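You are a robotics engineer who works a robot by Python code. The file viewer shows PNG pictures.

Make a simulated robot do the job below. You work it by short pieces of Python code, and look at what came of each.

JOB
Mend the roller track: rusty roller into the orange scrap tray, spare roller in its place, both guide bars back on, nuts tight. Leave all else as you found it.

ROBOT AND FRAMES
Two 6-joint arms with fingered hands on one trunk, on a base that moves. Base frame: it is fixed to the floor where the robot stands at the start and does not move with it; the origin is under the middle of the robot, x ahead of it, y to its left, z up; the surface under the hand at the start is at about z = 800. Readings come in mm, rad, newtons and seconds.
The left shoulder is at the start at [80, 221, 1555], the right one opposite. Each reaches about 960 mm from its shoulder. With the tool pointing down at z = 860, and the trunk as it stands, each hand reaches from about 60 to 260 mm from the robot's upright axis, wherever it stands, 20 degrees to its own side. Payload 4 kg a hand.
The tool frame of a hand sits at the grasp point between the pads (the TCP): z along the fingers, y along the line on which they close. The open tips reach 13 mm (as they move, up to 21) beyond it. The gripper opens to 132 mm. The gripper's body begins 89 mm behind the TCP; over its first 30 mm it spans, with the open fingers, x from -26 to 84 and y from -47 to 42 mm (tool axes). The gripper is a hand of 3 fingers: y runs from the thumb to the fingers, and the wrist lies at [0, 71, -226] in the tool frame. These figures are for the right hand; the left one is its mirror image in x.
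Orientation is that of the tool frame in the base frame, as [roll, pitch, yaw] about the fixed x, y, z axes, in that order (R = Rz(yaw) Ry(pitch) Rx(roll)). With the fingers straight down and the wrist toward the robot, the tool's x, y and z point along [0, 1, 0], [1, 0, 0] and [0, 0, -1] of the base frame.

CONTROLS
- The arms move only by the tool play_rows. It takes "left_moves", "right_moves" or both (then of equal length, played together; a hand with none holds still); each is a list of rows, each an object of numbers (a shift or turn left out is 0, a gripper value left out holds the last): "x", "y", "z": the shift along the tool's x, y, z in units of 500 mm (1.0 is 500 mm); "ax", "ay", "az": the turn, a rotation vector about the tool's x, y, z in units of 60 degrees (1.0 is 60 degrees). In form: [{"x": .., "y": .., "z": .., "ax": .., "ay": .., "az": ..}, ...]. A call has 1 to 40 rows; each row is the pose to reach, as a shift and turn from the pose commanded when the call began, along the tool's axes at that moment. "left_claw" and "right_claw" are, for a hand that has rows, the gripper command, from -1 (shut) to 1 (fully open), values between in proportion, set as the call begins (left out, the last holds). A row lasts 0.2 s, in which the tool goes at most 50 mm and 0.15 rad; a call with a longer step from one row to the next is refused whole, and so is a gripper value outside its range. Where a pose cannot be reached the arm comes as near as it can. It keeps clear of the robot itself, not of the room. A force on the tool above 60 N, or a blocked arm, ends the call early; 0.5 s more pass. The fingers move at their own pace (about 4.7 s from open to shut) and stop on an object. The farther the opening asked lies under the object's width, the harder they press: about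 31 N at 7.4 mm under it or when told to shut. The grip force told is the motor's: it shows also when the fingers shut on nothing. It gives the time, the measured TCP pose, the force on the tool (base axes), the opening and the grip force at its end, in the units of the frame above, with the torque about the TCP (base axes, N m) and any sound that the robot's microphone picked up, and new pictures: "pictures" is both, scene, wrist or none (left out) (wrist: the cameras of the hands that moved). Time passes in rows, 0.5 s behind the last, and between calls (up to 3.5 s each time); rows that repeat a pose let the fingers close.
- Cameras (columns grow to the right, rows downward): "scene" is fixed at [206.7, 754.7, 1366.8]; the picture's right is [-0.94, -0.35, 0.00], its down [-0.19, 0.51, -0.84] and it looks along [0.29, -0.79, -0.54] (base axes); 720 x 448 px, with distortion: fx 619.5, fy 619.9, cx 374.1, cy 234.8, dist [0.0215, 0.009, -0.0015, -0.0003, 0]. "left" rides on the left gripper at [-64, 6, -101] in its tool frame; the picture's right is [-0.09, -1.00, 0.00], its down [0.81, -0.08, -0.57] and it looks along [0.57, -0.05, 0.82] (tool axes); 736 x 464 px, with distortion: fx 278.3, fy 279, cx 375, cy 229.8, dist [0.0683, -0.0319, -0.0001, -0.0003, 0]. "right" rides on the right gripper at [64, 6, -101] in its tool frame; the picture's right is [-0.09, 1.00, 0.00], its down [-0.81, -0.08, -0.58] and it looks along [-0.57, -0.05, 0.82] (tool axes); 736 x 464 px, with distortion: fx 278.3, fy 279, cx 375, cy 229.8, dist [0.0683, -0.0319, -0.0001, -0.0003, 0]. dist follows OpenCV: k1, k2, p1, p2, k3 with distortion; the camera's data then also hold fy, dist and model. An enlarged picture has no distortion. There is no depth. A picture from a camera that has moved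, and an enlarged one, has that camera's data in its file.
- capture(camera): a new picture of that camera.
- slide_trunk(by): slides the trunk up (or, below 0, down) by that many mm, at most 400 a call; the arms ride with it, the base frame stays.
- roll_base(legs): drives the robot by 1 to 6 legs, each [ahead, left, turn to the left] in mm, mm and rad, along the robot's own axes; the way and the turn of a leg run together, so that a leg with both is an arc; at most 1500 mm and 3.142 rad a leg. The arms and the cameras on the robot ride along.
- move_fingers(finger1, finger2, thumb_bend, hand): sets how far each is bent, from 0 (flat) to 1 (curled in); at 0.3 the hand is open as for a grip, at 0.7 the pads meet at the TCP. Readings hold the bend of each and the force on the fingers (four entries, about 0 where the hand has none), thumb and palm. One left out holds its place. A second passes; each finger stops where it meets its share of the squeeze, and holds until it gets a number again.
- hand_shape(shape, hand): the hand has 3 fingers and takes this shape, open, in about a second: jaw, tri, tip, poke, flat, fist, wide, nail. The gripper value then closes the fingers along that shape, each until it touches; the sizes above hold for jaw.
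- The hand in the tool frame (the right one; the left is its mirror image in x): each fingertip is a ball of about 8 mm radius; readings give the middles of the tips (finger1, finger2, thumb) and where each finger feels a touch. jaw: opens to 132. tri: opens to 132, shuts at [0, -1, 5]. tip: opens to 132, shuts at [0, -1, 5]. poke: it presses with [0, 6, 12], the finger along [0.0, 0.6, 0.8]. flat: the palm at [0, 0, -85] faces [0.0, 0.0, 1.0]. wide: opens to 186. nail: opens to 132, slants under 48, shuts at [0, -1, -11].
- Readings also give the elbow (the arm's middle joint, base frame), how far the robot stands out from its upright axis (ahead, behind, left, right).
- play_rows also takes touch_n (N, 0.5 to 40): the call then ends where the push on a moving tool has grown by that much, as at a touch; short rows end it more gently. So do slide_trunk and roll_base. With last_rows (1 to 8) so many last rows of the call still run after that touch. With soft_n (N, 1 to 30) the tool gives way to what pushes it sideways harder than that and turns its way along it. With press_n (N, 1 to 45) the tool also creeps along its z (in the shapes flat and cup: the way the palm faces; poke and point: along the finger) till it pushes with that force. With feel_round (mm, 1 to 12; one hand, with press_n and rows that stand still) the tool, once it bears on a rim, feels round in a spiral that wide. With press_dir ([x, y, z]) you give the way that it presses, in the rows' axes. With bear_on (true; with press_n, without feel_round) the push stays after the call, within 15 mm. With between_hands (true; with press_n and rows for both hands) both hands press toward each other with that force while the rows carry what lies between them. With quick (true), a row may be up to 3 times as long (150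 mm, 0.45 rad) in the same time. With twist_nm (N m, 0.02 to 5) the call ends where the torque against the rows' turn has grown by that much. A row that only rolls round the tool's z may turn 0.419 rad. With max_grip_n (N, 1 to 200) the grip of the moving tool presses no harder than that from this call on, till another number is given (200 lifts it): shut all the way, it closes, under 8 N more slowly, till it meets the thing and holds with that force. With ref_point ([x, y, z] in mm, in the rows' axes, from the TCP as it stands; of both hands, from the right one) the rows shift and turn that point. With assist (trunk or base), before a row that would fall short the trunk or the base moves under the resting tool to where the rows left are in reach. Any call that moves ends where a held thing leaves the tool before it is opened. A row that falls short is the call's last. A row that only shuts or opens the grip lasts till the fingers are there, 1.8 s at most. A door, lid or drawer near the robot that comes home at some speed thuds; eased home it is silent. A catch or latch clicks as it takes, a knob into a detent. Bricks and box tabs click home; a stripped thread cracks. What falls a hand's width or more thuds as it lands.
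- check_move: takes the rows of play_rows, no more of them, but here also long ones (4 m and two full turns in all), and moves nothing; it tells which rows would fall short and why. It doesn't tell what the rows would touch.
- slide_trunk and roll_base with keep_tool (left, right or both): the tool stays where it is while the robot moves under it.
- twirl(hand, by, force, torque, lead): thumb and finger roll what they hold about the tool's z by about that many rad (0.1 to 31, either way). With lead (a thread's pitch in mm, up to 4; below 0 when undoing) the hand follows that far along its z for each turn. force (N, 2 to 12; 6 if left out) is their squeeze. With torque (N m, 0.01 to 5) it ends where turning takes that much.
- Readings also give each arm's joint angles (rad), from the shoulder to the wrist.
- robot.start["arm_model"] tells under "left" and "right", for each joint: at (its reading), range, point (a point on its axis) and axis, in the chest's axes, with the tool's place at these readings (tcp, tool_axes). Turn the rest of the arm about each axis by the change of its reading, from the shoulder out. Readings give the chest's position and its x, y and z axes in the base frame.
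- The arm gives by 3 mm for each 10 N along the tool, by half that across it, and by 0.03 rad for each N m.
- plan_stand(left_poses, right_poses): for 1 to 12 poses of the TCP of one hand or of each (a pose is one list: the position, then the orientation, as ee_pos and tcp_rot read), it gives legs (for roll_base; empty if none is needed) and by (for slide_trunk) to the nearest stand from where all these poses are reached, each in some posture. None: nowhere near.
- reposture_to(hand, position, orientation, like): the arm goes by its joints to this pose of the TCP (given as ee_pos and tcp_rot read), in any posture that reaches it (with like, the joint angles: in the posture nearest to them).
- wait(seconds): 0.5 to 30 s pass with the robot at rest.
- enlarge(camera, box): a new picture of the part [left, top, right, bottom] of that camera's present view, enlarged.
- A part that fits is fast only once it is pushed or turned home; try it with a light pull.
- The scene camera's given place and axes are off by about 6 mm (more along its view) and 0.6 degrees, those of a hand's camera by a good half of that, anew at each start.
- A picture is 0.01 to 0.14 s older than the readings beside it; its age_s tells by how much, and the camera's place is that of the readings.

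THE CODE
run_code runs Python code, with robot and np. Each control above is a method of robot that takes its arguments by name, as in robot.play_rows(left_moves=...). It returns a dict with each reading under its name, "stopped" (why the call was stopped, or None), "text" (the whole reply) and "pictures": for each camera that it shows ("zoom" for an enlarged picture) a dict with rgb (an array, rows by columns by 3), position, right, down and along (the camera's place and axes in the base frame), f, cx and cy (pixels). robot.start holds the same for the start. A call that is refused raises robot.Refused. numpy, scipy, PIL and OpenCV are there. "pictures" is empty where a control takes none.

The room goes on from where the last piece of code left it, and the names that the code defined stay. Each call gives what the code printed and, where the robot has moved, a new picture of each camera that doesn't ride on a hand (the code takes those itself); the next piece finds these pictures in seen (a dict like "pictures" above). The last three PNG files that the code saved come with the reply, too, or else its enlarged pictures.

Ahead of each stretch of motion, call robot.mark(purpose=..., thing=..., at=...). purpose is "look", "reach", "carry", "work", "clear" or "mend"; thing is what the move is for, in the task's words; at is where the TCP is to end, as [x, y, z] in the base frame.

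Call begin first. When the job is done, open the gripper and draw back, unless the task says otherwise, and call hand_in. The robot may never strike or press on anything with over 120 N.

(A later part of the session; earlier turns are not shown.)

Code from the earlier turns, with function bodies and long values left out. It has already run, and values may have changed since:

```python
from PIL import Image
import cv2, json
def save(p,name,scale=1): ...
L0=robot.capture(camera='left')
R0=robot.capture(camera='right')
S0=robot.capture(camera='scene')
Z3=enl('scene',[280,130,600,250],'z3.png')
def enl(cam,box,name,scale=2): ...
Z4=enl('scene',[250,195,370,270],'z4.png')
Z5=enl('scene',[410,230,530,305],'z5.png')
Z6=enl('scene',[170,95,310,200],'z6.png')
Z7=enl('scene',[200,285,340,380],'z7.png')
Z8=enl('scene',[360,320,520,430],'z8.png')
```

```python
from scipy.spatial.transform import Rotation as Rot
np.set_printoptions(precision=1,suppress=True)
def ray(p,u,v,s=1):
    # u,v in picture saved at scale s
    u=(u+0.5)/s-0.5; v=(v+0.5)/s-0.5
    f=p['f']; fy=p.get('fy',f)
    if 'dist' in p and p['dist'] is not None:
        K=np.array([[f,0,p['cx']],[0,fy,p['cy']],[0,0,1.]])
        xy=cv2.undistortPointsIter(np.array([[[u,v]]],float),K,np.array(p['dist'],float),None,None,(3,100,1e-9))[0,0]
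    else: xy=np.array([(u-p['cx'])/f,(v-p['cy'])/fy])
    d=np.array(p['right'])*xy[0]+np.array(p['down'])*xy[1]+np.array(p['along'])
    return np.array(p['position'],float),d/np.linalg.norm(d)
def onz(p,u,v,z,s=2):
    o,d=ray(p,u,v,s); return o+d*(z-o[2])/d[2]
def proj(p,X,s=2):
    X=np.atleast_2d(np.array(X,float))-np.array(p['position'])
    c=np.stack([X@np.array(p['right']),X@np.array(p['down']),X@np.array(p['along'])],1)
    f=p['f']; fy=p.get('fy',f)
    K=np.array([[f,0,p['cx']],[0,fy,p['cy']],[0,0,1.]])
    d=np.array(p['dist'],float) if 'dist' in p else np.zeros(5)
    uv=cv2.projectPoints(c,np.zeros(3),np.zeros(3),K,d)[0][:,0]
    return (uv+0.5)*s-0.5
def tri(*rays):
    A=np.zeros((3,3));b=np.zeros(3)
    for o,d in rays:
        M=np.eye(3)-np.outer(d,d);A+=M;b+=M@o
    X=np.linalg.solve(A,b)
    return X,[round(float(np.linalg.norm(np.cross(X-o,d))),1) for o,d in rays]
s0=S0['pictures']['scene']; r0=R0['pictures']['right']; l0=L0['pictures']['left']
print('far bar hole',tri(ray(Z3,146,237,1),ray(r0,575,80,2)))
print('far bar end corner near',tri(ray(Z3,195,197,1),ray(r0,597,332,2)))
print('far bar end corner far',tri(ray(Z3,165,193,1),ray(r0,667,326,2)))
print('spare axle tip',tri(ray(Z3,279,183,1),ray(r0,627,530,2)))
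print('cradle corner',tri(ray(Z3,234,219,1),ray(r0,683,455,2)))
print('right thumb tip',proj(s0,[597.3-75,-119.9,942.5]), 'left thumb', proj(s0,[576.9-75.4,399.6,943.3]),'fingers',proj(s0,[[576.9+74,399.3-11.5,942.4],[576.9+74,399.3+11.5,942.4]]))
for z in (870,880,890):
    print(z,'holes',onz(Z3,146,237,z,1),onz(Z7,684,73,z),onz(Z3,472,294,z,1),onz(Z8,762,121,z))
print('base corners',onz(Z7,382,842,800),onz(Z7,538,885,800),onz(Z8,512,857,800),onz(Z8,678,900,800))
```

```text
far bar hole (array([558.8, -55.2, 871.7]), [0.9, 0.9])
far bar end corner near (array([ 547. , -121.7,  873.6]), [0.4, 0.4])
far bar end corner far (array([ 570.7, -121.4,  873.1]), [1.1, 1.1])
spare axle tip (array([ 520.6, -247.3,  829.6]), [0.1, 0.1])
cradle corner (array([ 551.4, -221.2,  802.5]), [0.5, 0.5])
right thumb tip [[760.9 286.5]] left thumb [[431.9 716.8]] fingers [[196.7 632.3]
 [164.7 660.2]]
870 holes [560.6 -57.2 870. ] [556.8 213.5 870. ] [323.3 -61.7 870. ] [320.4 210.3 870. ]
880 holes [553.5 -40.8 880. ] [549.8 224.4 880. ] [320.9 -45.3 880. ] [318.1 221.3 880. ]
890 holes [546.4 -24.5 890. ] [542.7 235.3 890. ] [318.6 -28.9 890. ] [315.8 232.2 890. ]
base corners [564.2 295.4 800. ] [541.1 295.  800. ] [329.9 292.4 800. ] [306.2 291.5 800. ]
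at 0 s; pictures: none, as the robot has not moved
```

```python
print('table front edge',onz(s0,1183,386,800),onz(s0,1115,890,800),'left edge',onz(s0,116,702,800),onz(s0,640,880,800))
print('table right edge',onz(r0,640,592,800),onz(r0,1050,570,800))
print('sheet bottom',onz(s0,412,740,800),onz(r0,772,262,800),onz(r0,755,10,800))
print('tray rim',tri(ray(Z3,287,199,1),ray(r0,562,470,2)),tri(ray(Z3,323,146,1),ray(r0,609,615,2)),tri(ray(Z3,668,198,1),ray(r0,130,646,2)),tri(ray(Z3,658,258,1),ray(r0,0,513,2)))
print('tray bottom',onz(Z3,648,301,800,1),onz(r0,575,431,800),onz(r0,60,466,800))
print('nuts', [ (z,onz(Z4,712,401,z),onz(Z5,735,362,z)) for z in (888,890,892,894)])
print('sheet pts',tri(ray(Z6,1170,395,2),ray(r0,1075,333,2)),tri(ray(Z4,889,40,2),ray(r0,804,236,2)),tri(ray(Z6,1257,571,2),ray(r0,955,274,2)),tri(ray(Z4,709,221,2),ray(r0,803,24,2)))
AM=robot.start['arm_model']
def chest(r):
    return np.array(r['chest position']),np.array(r['chest axes']).T
def fk(hand,q,pts=False):
    m=AM[hand]; R=np.eye(3); t=np.zeros(3); P=[]
    for i in range(7):
        a=np.array(m['axis'][i]); p=np.array(m['point'][i])
        P.append(R@p+t)
        if np.linalg.norm(a)<0.5: continue
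        Ri=Rot.from_rotvec(a/np.linalg.norm(a)*(q[i]-m['at'][i])).as_matrix()
        t=R@(p-Ri@p)+t; R=R@Ri
    out=(R@np.array(m['tcp'])+t, R@np.array(m['tool_axes']).T)
    return out+(np.array(P),) if pts else out
from scipy.optimize import least_squares
IDX=[0,1,3,4,5,6]
def ik(hand,pos,Rm,q0,cp,cR=np.eye(3),bounds=True):
    pc=cR.T@(np.array(pos)-cp); Rc=cR.T@Rm
    rg=np.array(AM[hand]['range'])[IDX]
    def full(x):
        q=np.zeros(7); q[IDX]=x; return q
    def res(x):
        p,R=fk(hand,full(x)); return np.r_[(p-pc)/200,Rot.from_matrix(R@Rc.T).as_rotvec()]
    x0=np.array(q0,float)[IDX]
    if bounds: s=least_squares(res,np.clip(x0,rg[:,0]+1e-4,rg[:,1]-1e-4),bounds=(rg[:,0],rg[:,1]))
    else: s=least_squares(res,x0,method='lm')
    return full(s.x),np.linalg.norm(s.fun)
def Rdown(psi):
    # psi: heading (deg) of tool y in the base frame
    a=np.radians(psi); y=np.array([np.cos(a),np.sin(a),0]); z=np.array([0,0,-1.]); return np.stack([np.cross(y,z),y,z],1)
cp,cR=chest(robot.start)
np.set_printoptions(precision=2,suppress=True,linewidth=160)
for hand in ('right','left'):
  for name,pos in (('nearnut',[320,78,885]),('farnut',[557,80,885]),('roller',[440,45,850]),('spare',[640,-247,830]),('tray',[360,-245,830]),('park',[230,78,812])):
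    if hand=='left' and name in('spare','tray'): continue
    print(hand,name)
    for sgn in (1,-1):
        q=np.array(robot.start[hand+'_joint angles'])
        for psi in range(0,241,15):
            q,e=ik(hand,pos,Rdown(sgn*psi),q,cp,cR,False)
            rg=np.array(AM[hand]['range']); ok=np.all(q>=rg[:,0]-1e-6)&np.all(q<=rg[:,1]+1e-6)&(e<1e-3)
            if psi%45==0: print('   ',sgn*psi,q,ok)
```

```text
table front edge [ 181.8 -341.8  800. ] [174.5 263.5 800. ] left edge [800.1 338.5 800. ] [422.5 349.2 800. ]
table right edge [ 506.2 -326.9  800. ] [ 764.9 -328.7  800. ]
sheet bottom [601.5 301.6 800. ] [ 606.4 -125.5  800. ] [606.2 -42.3 800. ]
tray rim (array([ 500.6, -201.6,  839.1]), [2.1, 2.1]) (array([ 499.9, -301.5,  841.1]), [1.9, 1.9]) (array([ 212.9, -306.8,  838.3]), [4.2, 4.2]) (array([ 211.6, -207.5,  836.3]), [5.0, 5.0])
tray bottom [ 211.2 -213.8  800. ] [ 497.5 -202.4  800. ] [ 219.5 -199.8  800. ]
nuts [(888, array([558.4,  79.3, 888. ]), array([321.6,  75.6, 888. ])), (890, array([556.9,  82.1, 890. ]), array([321.1,  78.5, 890. ])), (892, array([555.4,  85. , 892. ]), array([320.7,  81.3, 892. ])), (894, array([554. ,  87.8, 894. ]), array([320.2,  84.1, 894. ]))]
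sheet pts (array([ 677.3, -113.8,  922.7]), [2.4, 2.4]) (array([ 620.8, -108.9,  825.6]), [2.2, 2.2]) (array([ 657.7, -107.5,  890.7]), [1.9, 1.9]) (array([621.6, -47.8, 828.4]), [1.4, 1.4])
right nearnut
    0 [-0.77  0.16  0.    1.29  0.5  -1.94  0.83] True
    45 [-0.88  0.23  0.    1.2   0.07 -2.12  0.11] False
    90 [-1.    0.19  0.    1.25 -0.4  -2.02 -0.64] False
    135 [-1.07  0.06  0.    1.41 -0.67 -1.67 -1.28] True
    180 [-1.06 -0.08  0.    1.57 -0.65 -1.18 -1.92] True
    225 [-0.92 -0.16  0.    1.65 -0.12 -0.79 -2.95] True
    0 [-0.77  0.16  0.    1.29  0.5  -1.94  0.83] True
    -45 [-0.71  0.02  0.    1.46  0.7  -1.55  1.45] True
    -90 [-0.76 -0.12  0.    1.6   0.57 -1.04  2.15] True
    -135 [-0.92 -0.16  0.    1.65 -0.12 -0.79  3.33] False
    -180 [-1.06 -0.08  0.    1.57 -0.65 -1.18  4.36] False
    -225 [-1.07  0.06  0.    1.41 -0.67 -1.67  5.  ] False
right farnut
    0 [-0.51  0.84  0.    0.21  0.32 -1.57  0.42] False
    45 [-0.59  0.84  0.    0.21 -0.13 -1.61 -0.17] False
    90 [-0.66  0.83  0.    0.21 -0.53 -1.45 -0.73] False
    135 [-0.69  0.97  0.   -0.15 -0.89 -0.96 -1.08] False
    180 [-0.64  1.1   0.   -0.52 -1.61 -0.39 -1.01] False
    225 [-0.53  1.12  0.   -0.58 -3.98 -0.22  0.63] False
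    0 [-0.51  0.84  0.    0.21  0.32 -1.57  0.42] False
    -45 [-0.45  0.81  0.    0.21  0.67 -1.33  0.96] False
    -90 [-0.45  1.05  0.   -0.36  1.14 -0.69  1.1 ] False
    -135 [-0.53  1.12  0.   -0.58  2.3  -0.22  0.63] False
    -180 [-0.64  1.1   0.   -0.52  4.67 -0.39 -1.01] False
    -225 [-0.69  0.97  0.   -0.15  5.39 -0.96 -1.08] False
right roller
    0 [-0.55  0.47  0.    0.73  0.35 -1.8   0.53] True
    45 [-0.66  0.52  0.    0.63 -0.09 -1.85 -0.12] True
    90 [-0.75  0.41  0.    0.82 -0.5  -1.73 -0.77] True
    135 [-0.8   0.23  0.    1.09 -0.71 -1.38 -1.4 ] True
    180 [-0.74  0.08  0.    1.29 -0.59 -0.9  -2.13] True
    225 [-0.61  0.03  0.    1.34  0.18 -0.69 -3.42] False
    0 [-0.55  0.47  0.    0.73  0.35 -1.8   0.53] True
    -45 [-0.49  0.3   0.    0.99  0.66 -1.54  1.16] True
    -90 [-0.5   0.12  0.    1.23  0.69 -1.09  1.82] True
    -135 [-0.61  0.03  0.    1.34  0.18 -0.69  2.87] True
    -180 [-0.74  0.08  0.    1.29 -0.59 -0.9   4.15] False
    -225 [-0.8   0.23  0.    1.09 -0.71 -1.38  4.88] False
right spare
    0 [ 0.04  0.77  0.    0.21 -0.03 -1.48 -0.03] False
    45 [-0.03  0.76  0.    0.21 -0.46 -1.37 -0.56] False
    90 [-0.07  0.73  0.    0.21 -0.79 -1.08 -1.06] False
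    135 [-0.05  0.83  0.   -0.07 -1.15 -0.55 -1.36] False
    180 [ 0.05  0.91  0.   -0.28 -0.46  0.08 -2.72] False
    225 [ 0.15  0.79  0.    0.02 -2.09  0.64 -1.76] False
    0 [ 0.04  0.77  0.    0.21 -0.03 -1.48 -0.03] False
    -45 [ 0.12  0.76  0.    0.21  0.41 -1.39  0.5 ] False
    -90 [ 0.16  0.73  0.    0.21  0.76 -1.12  1.  ] False
    -135 [ 0.15  0.61  0.    0.4   0.86 -0.75  1.64] True
    -180 [ 0.05  0.44  0.    0.7   0.08 -0.45  3.03] False
    -225 [-0.05  0.56  0.    0.49 -0.81 -0.72  4.51] False
right tray
    0 [ 0.07 -0.02  0.    1.33 -0.05 -2.01 -0.07] False
    45 [-0.08 -0.08  0.    1.39 -0.45 -1.86 -0.71] True
    90 [-0.17 -0.2   0.    1.51 -0.69 -1.48 -1.28] True
    135 [-0.11 -0.33  0.    1.62 -0.68 -0.93 -1.93] True
    180 [ 0.11 -0.38  0.    1.65  0.13 -0.58 -3.34] False
    225 [ 0.31 -0.31  0.    1.6   0.72 -1.06 -4.53] False
    0 [ 0.07 -0.02  0.    1.33 -0.05 -2.01 -0.07] False
    -45 [ 0.22 -0.06  0.    1.37  0.37 -1.91  0.58] True
    -90 [ 0.33 -0.17  0.    1.48  0.65 -1.58  1.16] True
    -135 [ 0.31 -0.31  0.    1.6   0.72 -1.06  1.76] True
    -180 [ 0.11 -0.38  0.    1.65  0.13 -0.58  2.94] True
    -225 [-0.11 -0.33  0.    1.62 -0.68 -0.93  4.36] False
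right park
    0 [-0.94  0.06  0.    1.19  0.55 -1.69  0.88] True
    45 [-1.05  0.15  0.    1.07  0.18 -1.9   0.26] True
    90 [-1.19  0.14  0.    1.09 -0.26 -1.88 -0.38] True
    135 [-1.29  0.03  0.    1.22 -0.6  -1.63 -0.98] True
    180 [-1.31 -0.11  0.    1.38 -0.74 -1.17 -1.56] True
    225 [-1.19 -0.22  0.    1.47 -0.44 -0.64 -2.47] True
    0 [-0.94  0.06  0.    1.19  0.55 -1.69  0.88] True
    -45 [-0.89 -0.09  0.    1.35  0.73 -1.27  1.45] True
    -90 [-0.99 -0.21  0.    1.46  0.56 -0.72  2.24] True
    -135 [-1.19 -0.22  0.    1.47 -0.44 -0.64  3.81] False
    -180 [-1.31 -0.11  0.    1.38 -0.74 -1.17  4.72] False
    -225 [-1.29  0.03  0.    1.22 -0.6  -1.63  5.3 ] False
left nearnut
    0 [-0.43 -0.09  0.    1.57  0.32 -2.11  0.51] False
    45 [-0.31 -0.19  0.    1.67  0.63 -1.8   1.14] True
    90 [-0.29 -0.33  0.    1.78  0.69 -1.3   1.72] True
    135 [-0.45 -0.43  0.    1.85  0.3  -0.78  2.66] True
    180 [-0.7  -0.4   0.    1.84 -0.54 -0.94  4.05] False
    225 [-0.79 -0.28  0.    1.74 -0.7  -1.5   4.78] False
    0 [-0.43 -0.09  0.    1.57  0.32 -2.11  0.51] False
    -45 [-0.59 -0.07  0.    1.56 -0.15 -2.17 -0.24] False
    -90 [-0.73 -0.14  0.    1.63 -0.54 -1.94 -0.92] True
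    -135 [-0.79 -0.28  0.    1.74 -0.7  -1.5  -1.5 ] True
    -180 [-0.7  -0.4   0.    1.84 -0.54 -0.94 -2.23] True
    -225 [-0.45 -0.43  0.    1.85  0.3  -0.78 -3.62] False
left farnut
    0 [-0.25  0.73  0.    0.36  0.16 -1.77  0.23] True
    45 [-0.17  0.52  0.    0.75  0.56 -1.7   0.9 ] True
    90 [-0.15  0.32  0.    1.07  0.71 -1.34  1.56] True
    135 [-0.21  0.17  0.    1.27  0.47 -0.89  2.37] True
    180 [-0.33  0.15  0.    1.29 -0.3  -0.8   3.61] False
    225 [-0.42  0.27  0.    1.14 -0.7  -1.21  4.53] False
    0 [-0.25  0.73  0.    0.36  0.16 -1.77  0.23] True
    -45 [-0.35  0.92  0.   -0.05 -0.28 -1.53 -0.33] False
    -90 [-0.42  1.07  0.   -0.42 -0.72 -1.1  -0.66] False
    -135 [-0.42  1.15  0.   -0.72 -1.38 -0.66 -0.7 ] False
    -180 [-0.33  1.18  0.   -0.87 -2.59 -0.41 -0.25] False
    -225 [-0.21  1.18  0.   -0.85 -4.07 -0.45  0.42] False
left roller
    0 [-0.39  0.3   0.    0.99  0.26 -1.94  0.4 ] True
    45 [-0.3   0.18  0.    1.15  0.61 -1.68  1.04] True
    90 [-0.28  0.03  0.    1.34  0.71 -1.24  1.66] True
    135 [-0.38 -0.08  0.    1.46  0.37 -0.76  2.55] True
    180 [-0.54 -0.07  0.    1.45 -0.48 -0.82  3.92] False
    225 [-0.63  0.05  0.    1.32 -0.72 -1.31  4.73] False
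    0 [-0.39  0.3   0.    0.99  0.26 -1.94  0.4 ] True
    -45 [-0.5   0.31  0.    0.97 -0.19 -1.95 -0.29] True
    -90 [-0.6   0.21  0.    1.12 -0.57 -1.74 -0.95] True
    -135 [-0.63  0.05  0.    1.32 -0.72 -1.31 -1.56] True
    -180 [-0.54 -0.07  0.    1.45 -0.48 -0.82 -2.37] True
    -225 [-0.38 -0.08  0.    1.46  0.37 -0.76 -3.73] False
left park
    0 [-0.57 -0.23  0.    1.48  0.37 -1.85  0.56] True
    45 [-0.43 -0.34  0.    1.57  0.65 -1.52  1.09] True
    90 [-0.45 -0.47  0.    1.65  0.77 -0.99  1.64] True
    135 [-0.74 -0.54  0.    1.68  0.06 -0.45  3.06] False
    180 [-1.06 -0.48  0.    1.65 -0.76 -0.95  4.59] False
    225 [-1.09 -0.35  0.    1.57 -0.66 -1.49  5.16] False
    0 [-0.57 -0.23  0.    1.48  0.37 -1.85  0.56] True
    -45 [-0.77 -0.2   0.    1.45 -0.01 -1.95 -0.02] True
    -90 [-0.96 -0.24  0.    1.49 -0.39 -1.83 -0.6 ] True
    -135 [-1.09 -0.35  0.    1.57 -0.66 -1.49 -1.12] True
    -180 [-1.06 -0.48  0.    1.65 -0.76 -0.95 -1.69] True
    -225 [-0.74 -0.54  0.    1.68  0.06 -0.45 -3.23] False
at 0 s; pictures: none, as the robot has not moved
```

```python
def pose(r,h):
    return np.array(r[h+'_ee_pos'],float),Rot.from_euler('xyz',r[h+'_tcp_rot']).as_matrix()
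def tips(r,h):
    p,R=pose(r,h); return np.array(r[h+'_fingertips'])@R.T+p
def overlay(p,pts,name,s=2,rad=None):
    im=cv2.resize(np.asarray(p['rgb']).astype(np.uint8),None,fx=s,fy=s,interpolation=cv2.INTER_CUBIC)
    im=(255*(im/255.)**0.65).astype(np.uint8)
    for X in pts:
        u,v=proj(p,X,s)[0]
        if abs(u)>1e4 or abs(v)>1e4: continue
        cv2.drawMarker(im,(int(round(u)),int(round(v))),(255,0,0),cv2.MARKER_CROSS,12,1)
        if rad:
            d=(np.array(X)-p['position'])@p['along']; cv2.circle(im,(int(round(u)),int(round(v))),int(rad*p['f']*s/d),(255,0,0),1)
    Image.fromarray(im).save(name)
st=robot.start
T1=enl('scene',[50,275,250,390],'t1.png'); overlay(T1,tips(st,'left'),'t1.png',2,8)
T2=enl('scene',[275,85,400,160],'t2.png'); overlay(T2,tips(st,'right'),'t2.png',2,8)
overlay(r0,tips(st,'right'),'t3.png',2,8)
```

```text
t1.png (450, 720, 3) 2251.9 1170.1 -129.8
t2.png (450, 720, 3) 3572.0 570.7 870.6
at 0 s; pictures: t1.png, t2.png, t3.png
```

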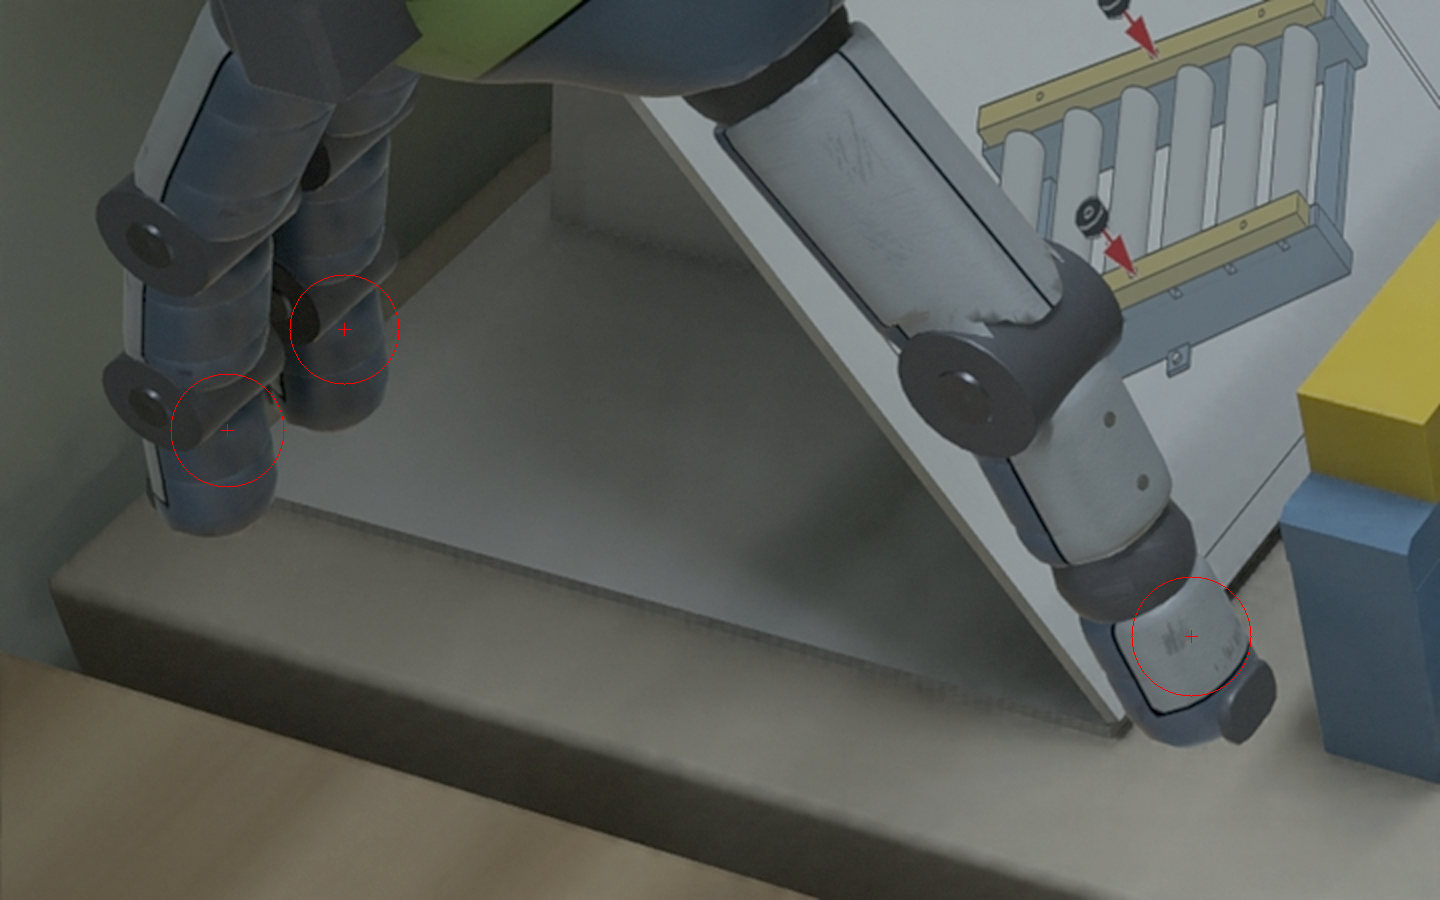

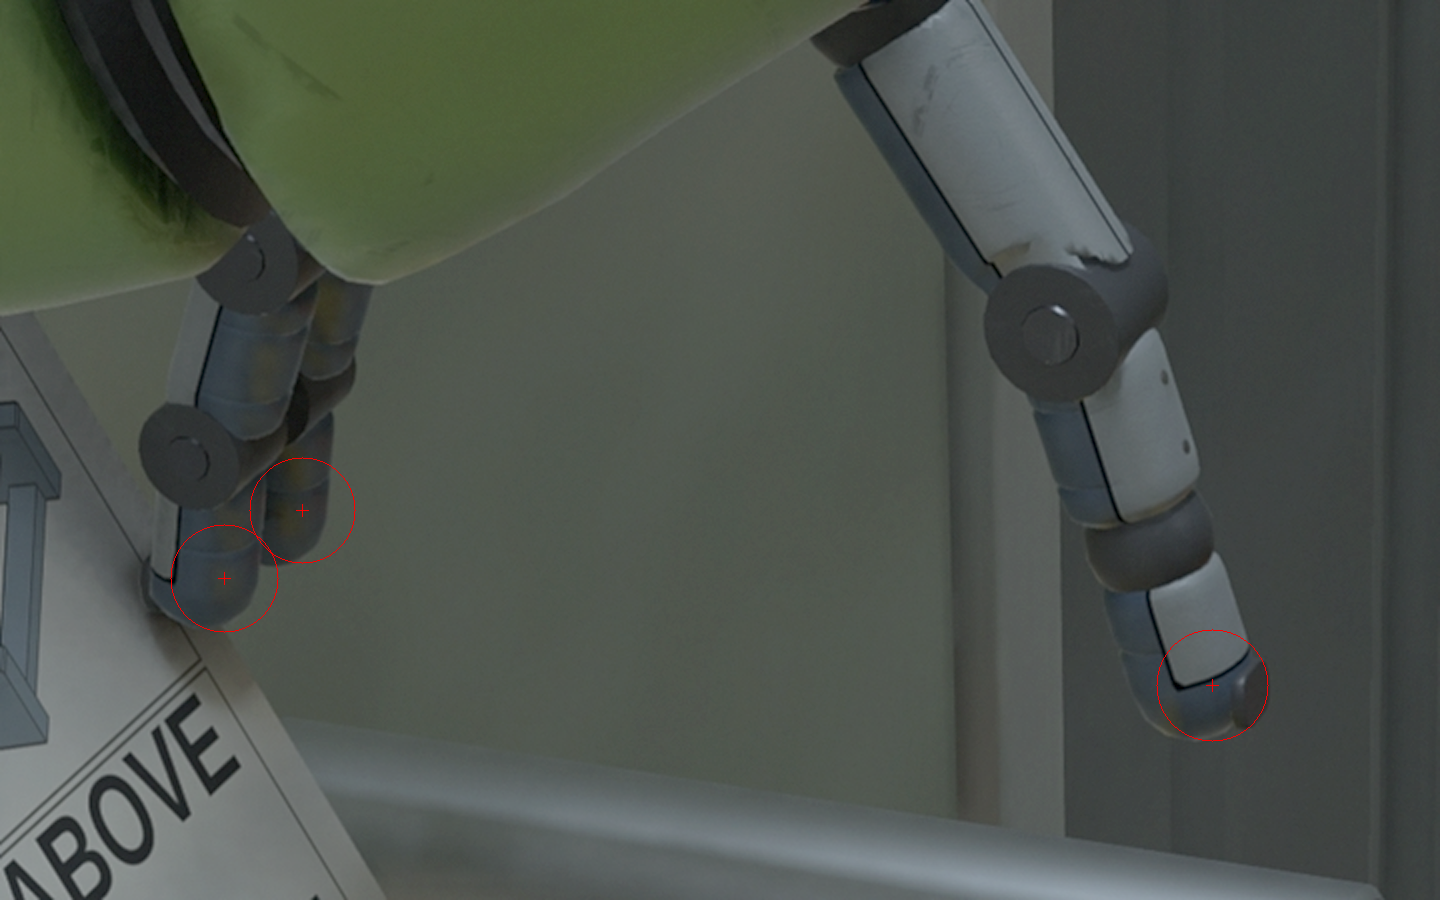

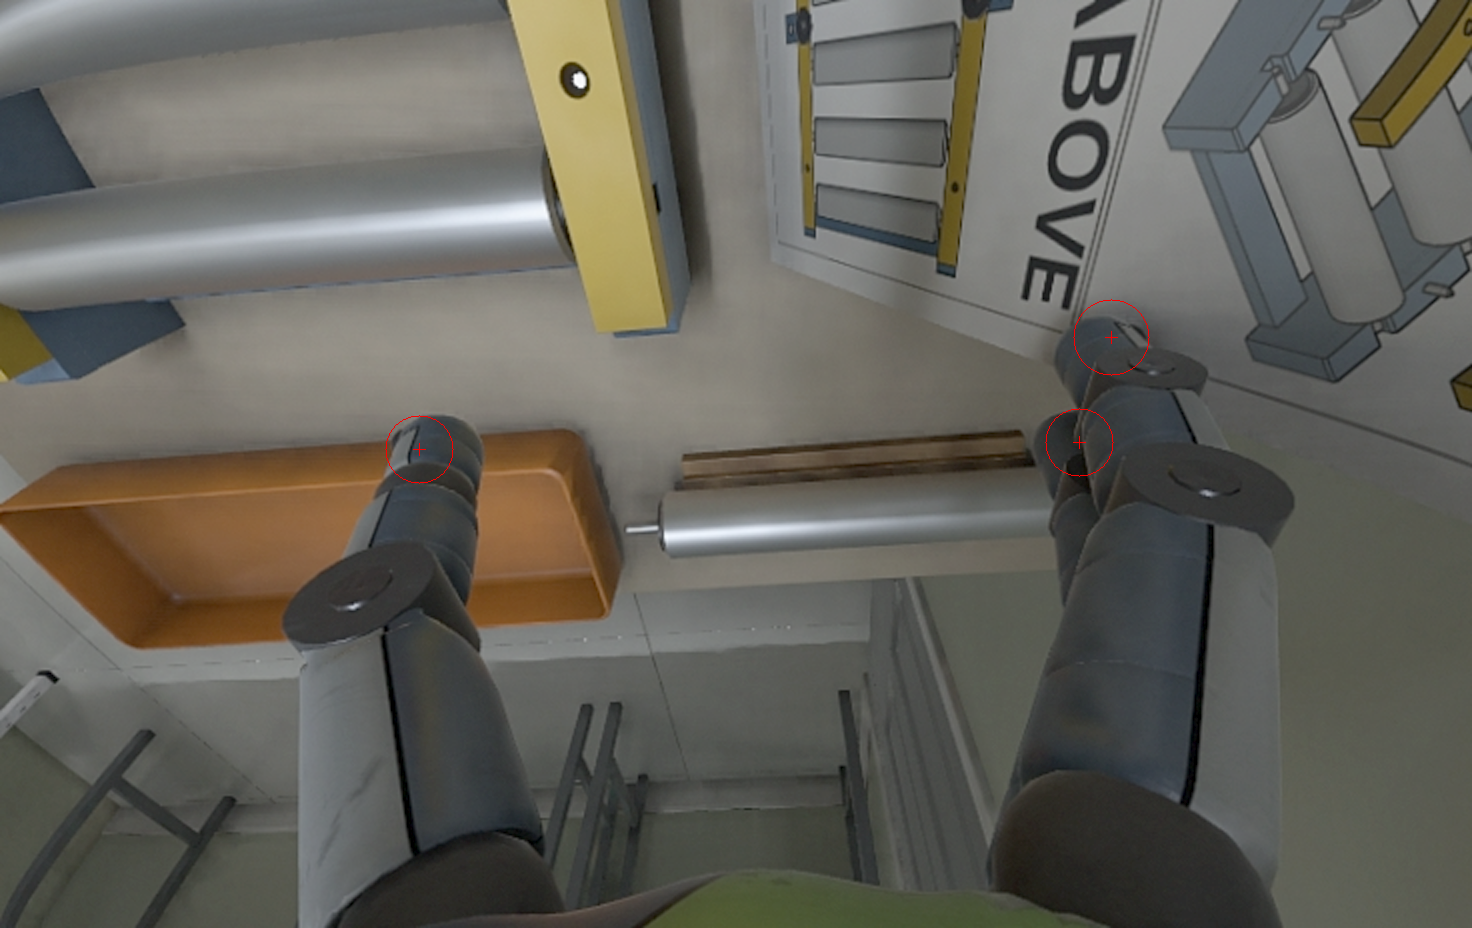

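```python
from scipy.spatial.transform import Slerp
last=robot.start
def row(p0,R0,p,R):
    d=R0.T@(np.array(p,float)-p0)/500; a=Rot.from_matrix(R0.T@R).as_rotvec()/np.radians(60)
    return dict(x=float(d[0]),y=float(d[1]),z=float(d[2]),ax=float(a[0]),ay=float(a[1]),az=float(a[2]))
def fkb(hand,q,r=None):
    cp,cR=chest(r or last); p,R=fk(hand,q); U,_,Vt=np.linalg.svd(cR@R); return cR@p+cp,U@Vt
def jpath(hand,q0,q1,n):
    return [fkb(hand,np.array(q0)+(np.array(q1)-np.array(q0))*t) for t in np.linspace(0,1,n+1)[1:]]
qL0=np.array(last['left_joint angles']); qR0=np.array(last['right_joint angles'])
seedL=[-0.75,-0.3,0,1.8,-0.6,-1.2,-1.9]; seedR=[0,0,0,1.3,0.7,-1.3,1.4]
def test(hand,poses,dz,seed):
    q0=np.array(last[hand+'_joint angles'])
    q1,e=ik(hand,np.array(poses[0][0])+[0,0,dz],Rdown(poses[0][1]),seed,cp,cR)
    P=jpath(hand,q0,q1,6)+[(np.array(p)+[0,0,dz],Rdown(a)) for p,a in poses]
    q=q1
    for p,a in poses:
        q,e=ik(hand,np.array(p)+[0,0,dz],Rdown(a),q,cp,cR); print('  ',p,a,q,round(e,3))
    p0,R0_=pose(last,hand)
    r=robot.check_move(**{hand+'_moves':[row(p0,R0_,p,R) for p,R in P]}); print(r['text'])
for dz in (100,):
    test('left',[([321,78,930],-150),([321,78,888],-150),([321,78,888],-110),([321,78,888],-200),([321,78,868],-180),([321,78,915],-180),([245,110,915],-180),([245,110,815],-180),([245,110,940],-180),([557,80,930],-180),([557,80,868],-180),([557,80,888],-120),([557,80,888],-70),([557,80,888],-180),([520,330,950],-180),([250,310,815],-150)],dz,seedL)
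    test('right',[([440,-150,950],-90),([440,45,930],-90),([440,45,850],-90),([440,45,930],-90),([357,-253,930],-90),([357,-253,830],-90),([357,-253,900],-90),([645,-247,900],-90),([645,-247,830],-90)],dz,seedR)
```

```text
[321, 78, 930] -150 [-0.78 -0.33  0.    2.21 -0.67 -1.64 -1.97] 0.0
   [321, 78, 888] -150 [-0.78 -0.34  0.    2.1  -0.67 -1.54 -1.89] 0.0
   [321, 78, 888] -110 [-0.77 -0.21  0.    1.99 -0.7  -2.   -1.38] 0.0
   [321, 78, 888] -200 [-0.59 -0.46  0.    2.18 -0.18 -1.04 -2.86] 0.0
   [321, 78, 868] -180 [-0.7  -0.43  0.    2.1  -0.47 -1.14 -2.36] 0.0
   [321, 78, 915] -180 [-0.7  -0.42  0.    2.23 -0.45 -1.27 -2.43] 0.0
   [245, 110, 915] -180 [-0.86 -0.66  0.    2.36 -0.54 -1.25 -2.22] 0.0
   [245, 110, 815] -180 [-0.86 -0.62  0.    2.05 -0.61 -1.02 -2.06] 0.0
   [245, 110, 940] -180 [-0.86 -0.65  0.    2.43 -0.53 -1.31 -2.26] 0.0
   [557, 80, 930] -180 [-0.33  0.15  0.    1.73 -0.23 -1.21 -2.8 ] 0.0
   [557, 80, 868] -180 [-0.33  0.13  0.    1.57 -0.25 -1.04 -2.76] 0.0
   [557, 80, 888] -120 [-0.43  0.28  0.    1.42 -0.7  -1.61 -1.73] 0.0
   [557, 80, 888] -70 [-0.39  0.44  0.    1.16 -0.57 -2.01 -1.  ] 0.064
   [557, 80, 888] -180 [-0.33  0.13  0.    1.62 -0.24 -1.1  -2.77] 0.0
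   [520, 330, 950] -180 [ 0.13  0.    0.    1.93 -0.16 -1.2  -3.  ] 0.328
   [250, 310, 815] -150 [ 0.44 -0.68  0.    2.07 -0.1  -0.69 -3.  ] 0.01
left hand would fall short: row 10, 18, 19, 20, 21, 22 (row 10: joint 5 at its end (1 is at the shoulder); short by 1.0 mm and 4.695 rad; no clear posture reaches the last pose from here; it does with the base 100.0 mm ahead and 0.0 to the left; it does with the tool turned by [0.07, 0.244, 0.0] rad about the base axes; with assist the robot looks for a place from which the rows are in reach)
left fingertips at the last pose, as now bent (base frame): [[178.0, 283.0, 910.0], [190.0, 262.0, 910.0], [313.0, 347.0, 911.0]]
   [440, -150, 950] -90 [-0.   -0.02  0.    1.99  0.74 -1.87  1.83] 0.0
   [440, 45, 930] -90 [-0.5   0.09  0.    1.79  0.6  -1.52  2.15] 0.0
   [440, 45, 850] -90 [-0.5   0.07  0.    1.58  0.62 -1.33  2.02] 0.0
   [440, 45, 930] -90 [-0.5   0.09  0.    1.79  0.6  -1.52  2.15] 0.0
   [357, -253, 930] -90 [ 0.34 -0.23  0.    2.12  0.73 -2.01  1.52] 0.036
   [357, -253, 830] -90 [ 0.35 -0.23  0.    1.84  0.67 -1.82  1.32] 0.0
   [357, -253, 900] -90 [ 0.35 -0.22  0.    2.03  0.72 -1.98  1.46] 0.0
   [645, -247, 900] -90 [ 0.17  0.56  0.    1.03  0.69 -1.69  1.45] 0.0
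   [645, -247, 830] -90 [ 0.17  0.62  0.    0.71  0.69 -1.5   1.29] 0.0
right hand would fall short: row 11 (row 11: joint 5 at its end (1 is at the shoulder); short by 19.0 mm and 0.0 rad; another posture of the arm reaches the last pose; with assist the robot looks for a place from which the rows are in reach)
right fingertips at the last pose, as now bent (base frame): [[655.0, -321.0, 926.0], [631.0, -321.0, 926.0], [643.0, -172.0, 927.0]]
at 0 s; pictures: scene
```

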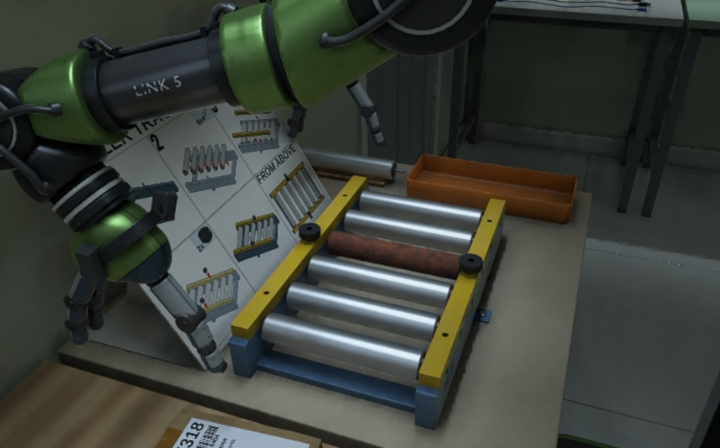

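```python
def psi_of(R): return np.degrees(np.arctan2(R[1,1],R[0,1]))
def tilt_of(R): return np.degrees(np.arccos(np.clip(-R[2,2],-1,1)))
def ease(n,ramp=3):
    v=np.array([min(1,(i+0.7)/ramp,(n-i-0.3)/ramp) for i in range(n)]); return np.cumsum(v)/v.sum()
def jposes(hand,pos,R,seed,n):
    cp,cR=chest(last); q0=np.array(last[hand+'_joint angles'])
    q1,e=ik(hand,pos,R,seed,cp,cR); print(hand,q1,e)
    p0,R0_=pose(last,hand); pm,Rm=fkb(hand,q0)
    out=[]
    for t in ease(n):
        p,Rr=fkb(hand,q0+(q1-q0)*t); out.append((p+(p0-pm)*(1-t),Rr))
    out[-1]=(np.array(pos,float),R)
    return out
def steps(hand,P):
    Q=[pose(last,hand)]+P
    return max(np.linalg.norm(a[0]-b[0]) for a,b in zip(Q,Q[1:])),max(Rot.from_matrix(a[1].T@b[1]).magnitude() for a,b in zip(Q,Q[1:]))
def rows(hand,P):
    p0,R0_=pose(last,hand); return [row(p0,R0_,p,R) for p,R in P]
n=24
PL=jposes('left',[321,80,1010],Rdown(-150),seedL,n); PR=jposes('right',[445,-185,1030],Rdown(-90),seedR,n)
for (a,A),(b,B) in zip(PL,PR): print(a.round(),round(psi_of(A)),round(tilt_of(A)),'|',b.round(),round(psi_of(B)),round(tilt_of(B)))
print(steps('left',PL),steps('right',PR))
print(robot.check_move(left_moves=rows('left',PL),right_moves=rows('right',PR))['text'])
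```

```text
left [-0.77 -0.34  0.    2.16 -0.67 -1.59 -1.94] 1.057463086020973e-09
right [ 0.09 -0.02  0.    1.92  0.74 -1.88  1.72] 2.1778720513462106e-13
[578. 393. 945.] -2 1 | [ 598. -120.  946.] -1 1
[581. 377. 941.] -5 2 | [ 598. -124.  945.] -3 2
[584. 353. 935.] -11 3 | [ 599. -129.  944.] -7 3
[585. 325. 930.] -18 5 | [ 599. -135.  943.] -12 4
[583. 298. 925.] -25 7 | [ 597. -141.  943.] -16 6
[579. 272. 922.] -32 8 | [ 595. -147.  943.] -20 7
[573. 246. 919.] -39 9 | [ 592. -153.  944.] -25 8
[564. 222. 918.] -46 10 | [ 588. -158.  946.] -29 8
[553. 199. 917.] -54 11 | [ 583. -164.  948.] -34 9
[540. 177. 918.] -61 12 | [ 577. -168.  951.] -38 9
[525. 157. 919.] -68 12 | [ 570. -173.  954.] -43 9
[509. 140. 921.] -75 12 | [ 563. -177.  958.] -47 9
[492. 124. 924.] -83 12 | [ 555. -180.  962.] -51 9
[474. 110. 929.] -90 12 | [ 546. -184.  967.] -56 9
[455.  99. 934.] -97 11 | [ 536. -186.  972.] -60 9
[437.  90. 940.] -104 10 | [ 526. -188.  978.] -64 8
[418.  83. 948.] -111 9 | [ 515. -189.  984.] -68 7
[399.  78. 956.] -118 8 | [ 504. -190.  991.] -72 6
[381.  75. 965.] -125 7 | [ 492. -190.  998.] -76 5
[363.  74. 976.] -132 5 | [ 480. -190. 1006.] -80 4
[347.  75. 988.] -139 3 | [ 467. -188. 1014.] -84 3
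[333.  77. 999.] -145 2 | [ 456. -187. 1022.] -87 1
[ 324.   79. 1007.] -148 0 | [ 448. -186. 1028.] -89 0
[ 321.   80. 1010.] -150 0 | [ 445. -185. 1030.] -90 0
(np.float64(28.01976180531389), 0.12539334648943173) (np.float64(15.249009331166315), 0.08008051857661527)
every row is in reach
left fingertips at the last pose, as now bent (base frame): [[249.0, 53.0, 1005.0], [261.0, 32.0, 1005.0], [384.0, 117.0, 1006.0]]
right fingertips at the last pose, as now bent (base frame): [[455.0, -259.0, 1026.0], [431.0, -259.0, 1026.0], [443.0, -110.0, 1027.0]]
at 0 s; pictures: scene
```

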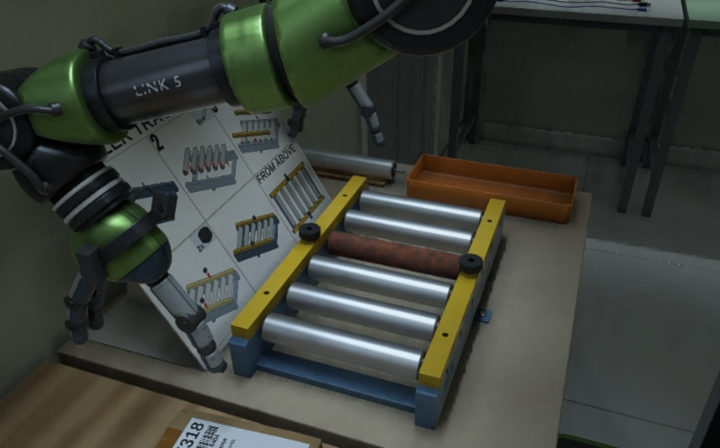

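```python
def track(hand,P,show=True):
    cp,cR=chest(last); q=np.array(last[hand+'_joint angles']); Q=[]
    for p,R in P:
        q,e=ik(hand,p,R,q,cp,cR,False); Q.append(np.r_[q,e])
    Q=np.array(Q)
    if show: print(hand,'min',Q.min(0),'max',Q.max(0),'maxstep',np.abs(np.diff(Q,axis=0)).max() if len(Q)>1 else 0)
    return Q
def lean_line(hand,p1,psi1,n,lean):
    p0,R0_=pose(last,hand); a0=psi_of(R0_); out=[]
    for t in ease(n):
        R=Rdown(a0+(psi1-a0)*t)
        R=Rot.from_rotvec([0,-np.radians(lean)*np.sin(np.pi*t**0.8),0]).as_matrix()@R
        out.append((p0+(np.array(p1)-p0)*t,R))
    return out
for lean in (20,25,30):
    PL=lean_line('left',[321,80,1010],-150,24,lean); PR=lean_line('right',[445,-185,1030],-90,24,lean-8)
    track('left',PL);track('right',PR); print(steps('left',PL),steps('right',PR))
```

```text
left min [-0.77 -0.34  0.    0.73 -0.79 -2.03 -1.94  0.  ] max [ 0.3   0.65  0.    2.16 -0.22 -1.59 -0.36  0.  ] maxstep 0.20244684161706472
right min [-0.17 -0.02  0.    0.66  0.13 -2.07  0.2   0.  ] max [ 0.09  0.68  0.    1.92  0.74 -1.88  1.72  0.  ] maxstep 0.14533177051585489
(np.float64(19.344247421105184), 0.13475818102107004) (np.float64(8.680823148795268), 0.08086399497543327)
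left min [-0.77 -0.35  0.    0.75 -0.82 -2.03 -1.94  0.  ] max [ 0.3   0.64  0.    2.16 -0.22 -1.59 -0.36  0.  ] maxstep 0.21405123672219695
right min [-0.17 -0.02  0.    0.68  0.13 -2.06  0.2   0.  ] max [ 0.09  0.67  0.    1.92  0.74 -1.88  1.72  0.  ] maxstep 0.16203966256335633
(np.float64(19.344247421105184), 0.1412617234449201) (np.float64(8.680823148795268), 0.08773116682420237)
left min [-0.77 -0.37  0.    0.77 -0.85 -2.02 -1.94  0.  ] max [ 0.3   0.63  0.    2.16 -0.22 -1.53 -0.36  0.  ] maxstep 0.22448963520746823
right min [-0.17 -0.02  0.    0.7   0.13 -2.04  0.2   0.  ] max [ 0.09  0.66  0.    1.92  0.74 -1.87  1.72  0.  ] maxstep 0.17682417220163227
(np.float64(19.344247421105184), 0.14882504556928) (np.float64(8.680823148795268), 0.09619647216065177)
at 0 s; pictures: none, as the robot has not moved
```

```python
def claw(w): return float(np.clip(2*w/132-1,-1,1))
LOG=[]
def show(r,h):
    p,R=pose(r,h)
    print(h,'t',r['clock'],'pos',p,'psi %.2f'%psi_of(R),'ztool',np.round(R[:2,2]*1000,0),'F',r[h+'_wrist_force'],'T',r[h+'_torque'],'w',r[h+'_gripper_width'],'g',r[h+'_gripper_force'],'stop',r['stopped'])
    print('    tips',np.array(r[h+'_fingertips']).tolist(),'ff',r[h+'_finger forces'],'q',np.array(r[h+'_joint angles']),'chest',r['chest position'])
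def do(fn,**k):
    global last
    r=fn(**k); last=r; LOG.append(r); return r
def lean_line(hand,p1,psi1,n,lean):
    p0,R0_=pose(last,hand); a0=psi_of(R0_); out=[]
    for t in ease(n):
        R=Rdown(a0+(psi1-a0)*t)
        R=Rot.from_rotvec([0,-np.radians(lean)*np.sin(np.pi*t**0.65),0]).as_matrix()@R
        out.append((p0+(np.array(p1)-p0)*t,R))
    return out
PL=lean_line('left',[321,80,1010],-150,26,22); PR=lean_line('right',[445,-185,1030],-90,26,16)
track('left',PL);track('right',PR); print(steps('left',PL),steps('right',PR))
assert steps('left',PL)[1]<0.148
robot.mark(purpose='reach',thing='nut of the near guide bar',at=[321,80,889])
r=do(robot.hand_shape,shape='tip',hand='left'); show(r,'left')
r=do(robot.play_rows,left_moves=rows('left',PL),right_moves=rows('right',PR),left_claw=claw(58),right_claw=claw(52),pictures='wrist')
print(r['text'])
l1=r['pictures']['left']; r1=r['pictures']['right']; rd1=r
save(l1,'l1.png',2); save(r1,'r1.png',2)
```

```text
left min [-0.77 -0.34  0.    0.8  -0.79 -2.02 -1.94  0.  ] max [ 0.31  0.61  0.    2.16 -0.22 -1.59 -0.36  0.  ] maxstep 0.199317032092594
right min [-0.17 -0.02  0.    0.73  0.13 -2.04  0.2   0.  ] max [ 0.09  0.65  0.    1.92  0.74 -1.88  1.72  0.  ] maxstep 0.15488323609102927
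(np.float64(17.69089294066887), 0.1270179311098828) (np.float64(7.938872452317027), 0.08186916578215957)
left t 0.9 pos [576.9 399.6 947.8] psi 0.01 ztool [-1. -2.] F [-0.5, 0.0, -0.9] T [0.01, -0.03, 0.0] w 132.1 g 0.2 stop None
    tips [[-11.5, 74.0, 4.9], [11.7, 74.4, 5.0], [0.3, -75.4, 4.0]] ff [0.0, 0.0, 0.1, 0.1, 0.0, 0.0] q [ 0.3   0.69  0.    0.66 -0.21 -2.01 -0.33] chest [5.3, 0.8, 1554.6]
clock: 2.2
left_ee_pos: [576.5, 395.7, 945.3]
left_tcp_rot: [3.085, -0.002, 1.541]
left_wrist_force: [0.0, 0.2, 0.7]
left_torque: [0.01, 0.01, 0.0]
left_gripper_width: 68.0
left_gripper_force: 1.2
left_shape: tip
left_bend: [0.49, 0.49, 0.5]
left_finger forces: [0.0, 0.0, 0.0, 0.0, 0.1, 0.0]
left_fingertips: [[-11.8, 42.3, 5.8], [12.2, 42.0, 5.4], [-0.2, -43.0, 4.3]]
left_joint angles: [0.305, 0.599, 0.0, 0.82, -0.22, -2.019, -0.367]
left_elbow: [311.9, 294.7, 1267.0]
left hand out of reach, approached as far as the arm can: row 2 (row 2: joint 5 at its end (1 is at the shoulder); short by 11.0 mm and 0.087 rad)
right_ee_pos: [597.0, -120.0, 944.5]
right_tcp_rot: [3.124, 0.003, 1.563]
right_wrist_force: [-1.0, -0.7, 0.0]
right_torque: [0.0, 0.0, 0.02]
right_gripper_width: 61.4
right_gripper_force: 0.1
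right_shape: jaw
right_bend: [0.51, 0.51, 0.51]
right_finger forces: [0.1, 0.0, 0.0, 0.0, 0.0, 0.1]
right_fingertips: [[11.8, 39.3, 5.1], [-12.1, 38.9, 4.2], [0.0, -40.3, 3.7]]
right_joint angles: [-0.173, 0.674, 0.0, 0.681, 0.122, -2.019, 0.197]
right_elbow: [338.1, -174.2, 1285.1]
right hand out of reach, approached as far as the arm can: row 2 (row 2: joint 5 at its end (1 is at the shoulder); short by 7.0 mm and 0.087 rad)
left joints allow a turn about the tool's z of: [2.618, 0.0]
right joints allow a turn about the tool's z of: [2.793, -3.142]
trunk travel left (down, up): [-807.0, 33.0]
robot x, y, heading: [1.6, -0.1, -0.002]
stands out: [724.0, 290.0, 446.0, 303.0]
chest position: [5.2, 0.8, 1554.6]
chest axes: [[1.0, 0.0, -0.0034], [0.0, 1.0, -0.0007], [0.0034, 0.0007, 1.0]]
at 2 s; pictures: scene, l1.png, r1.png
```

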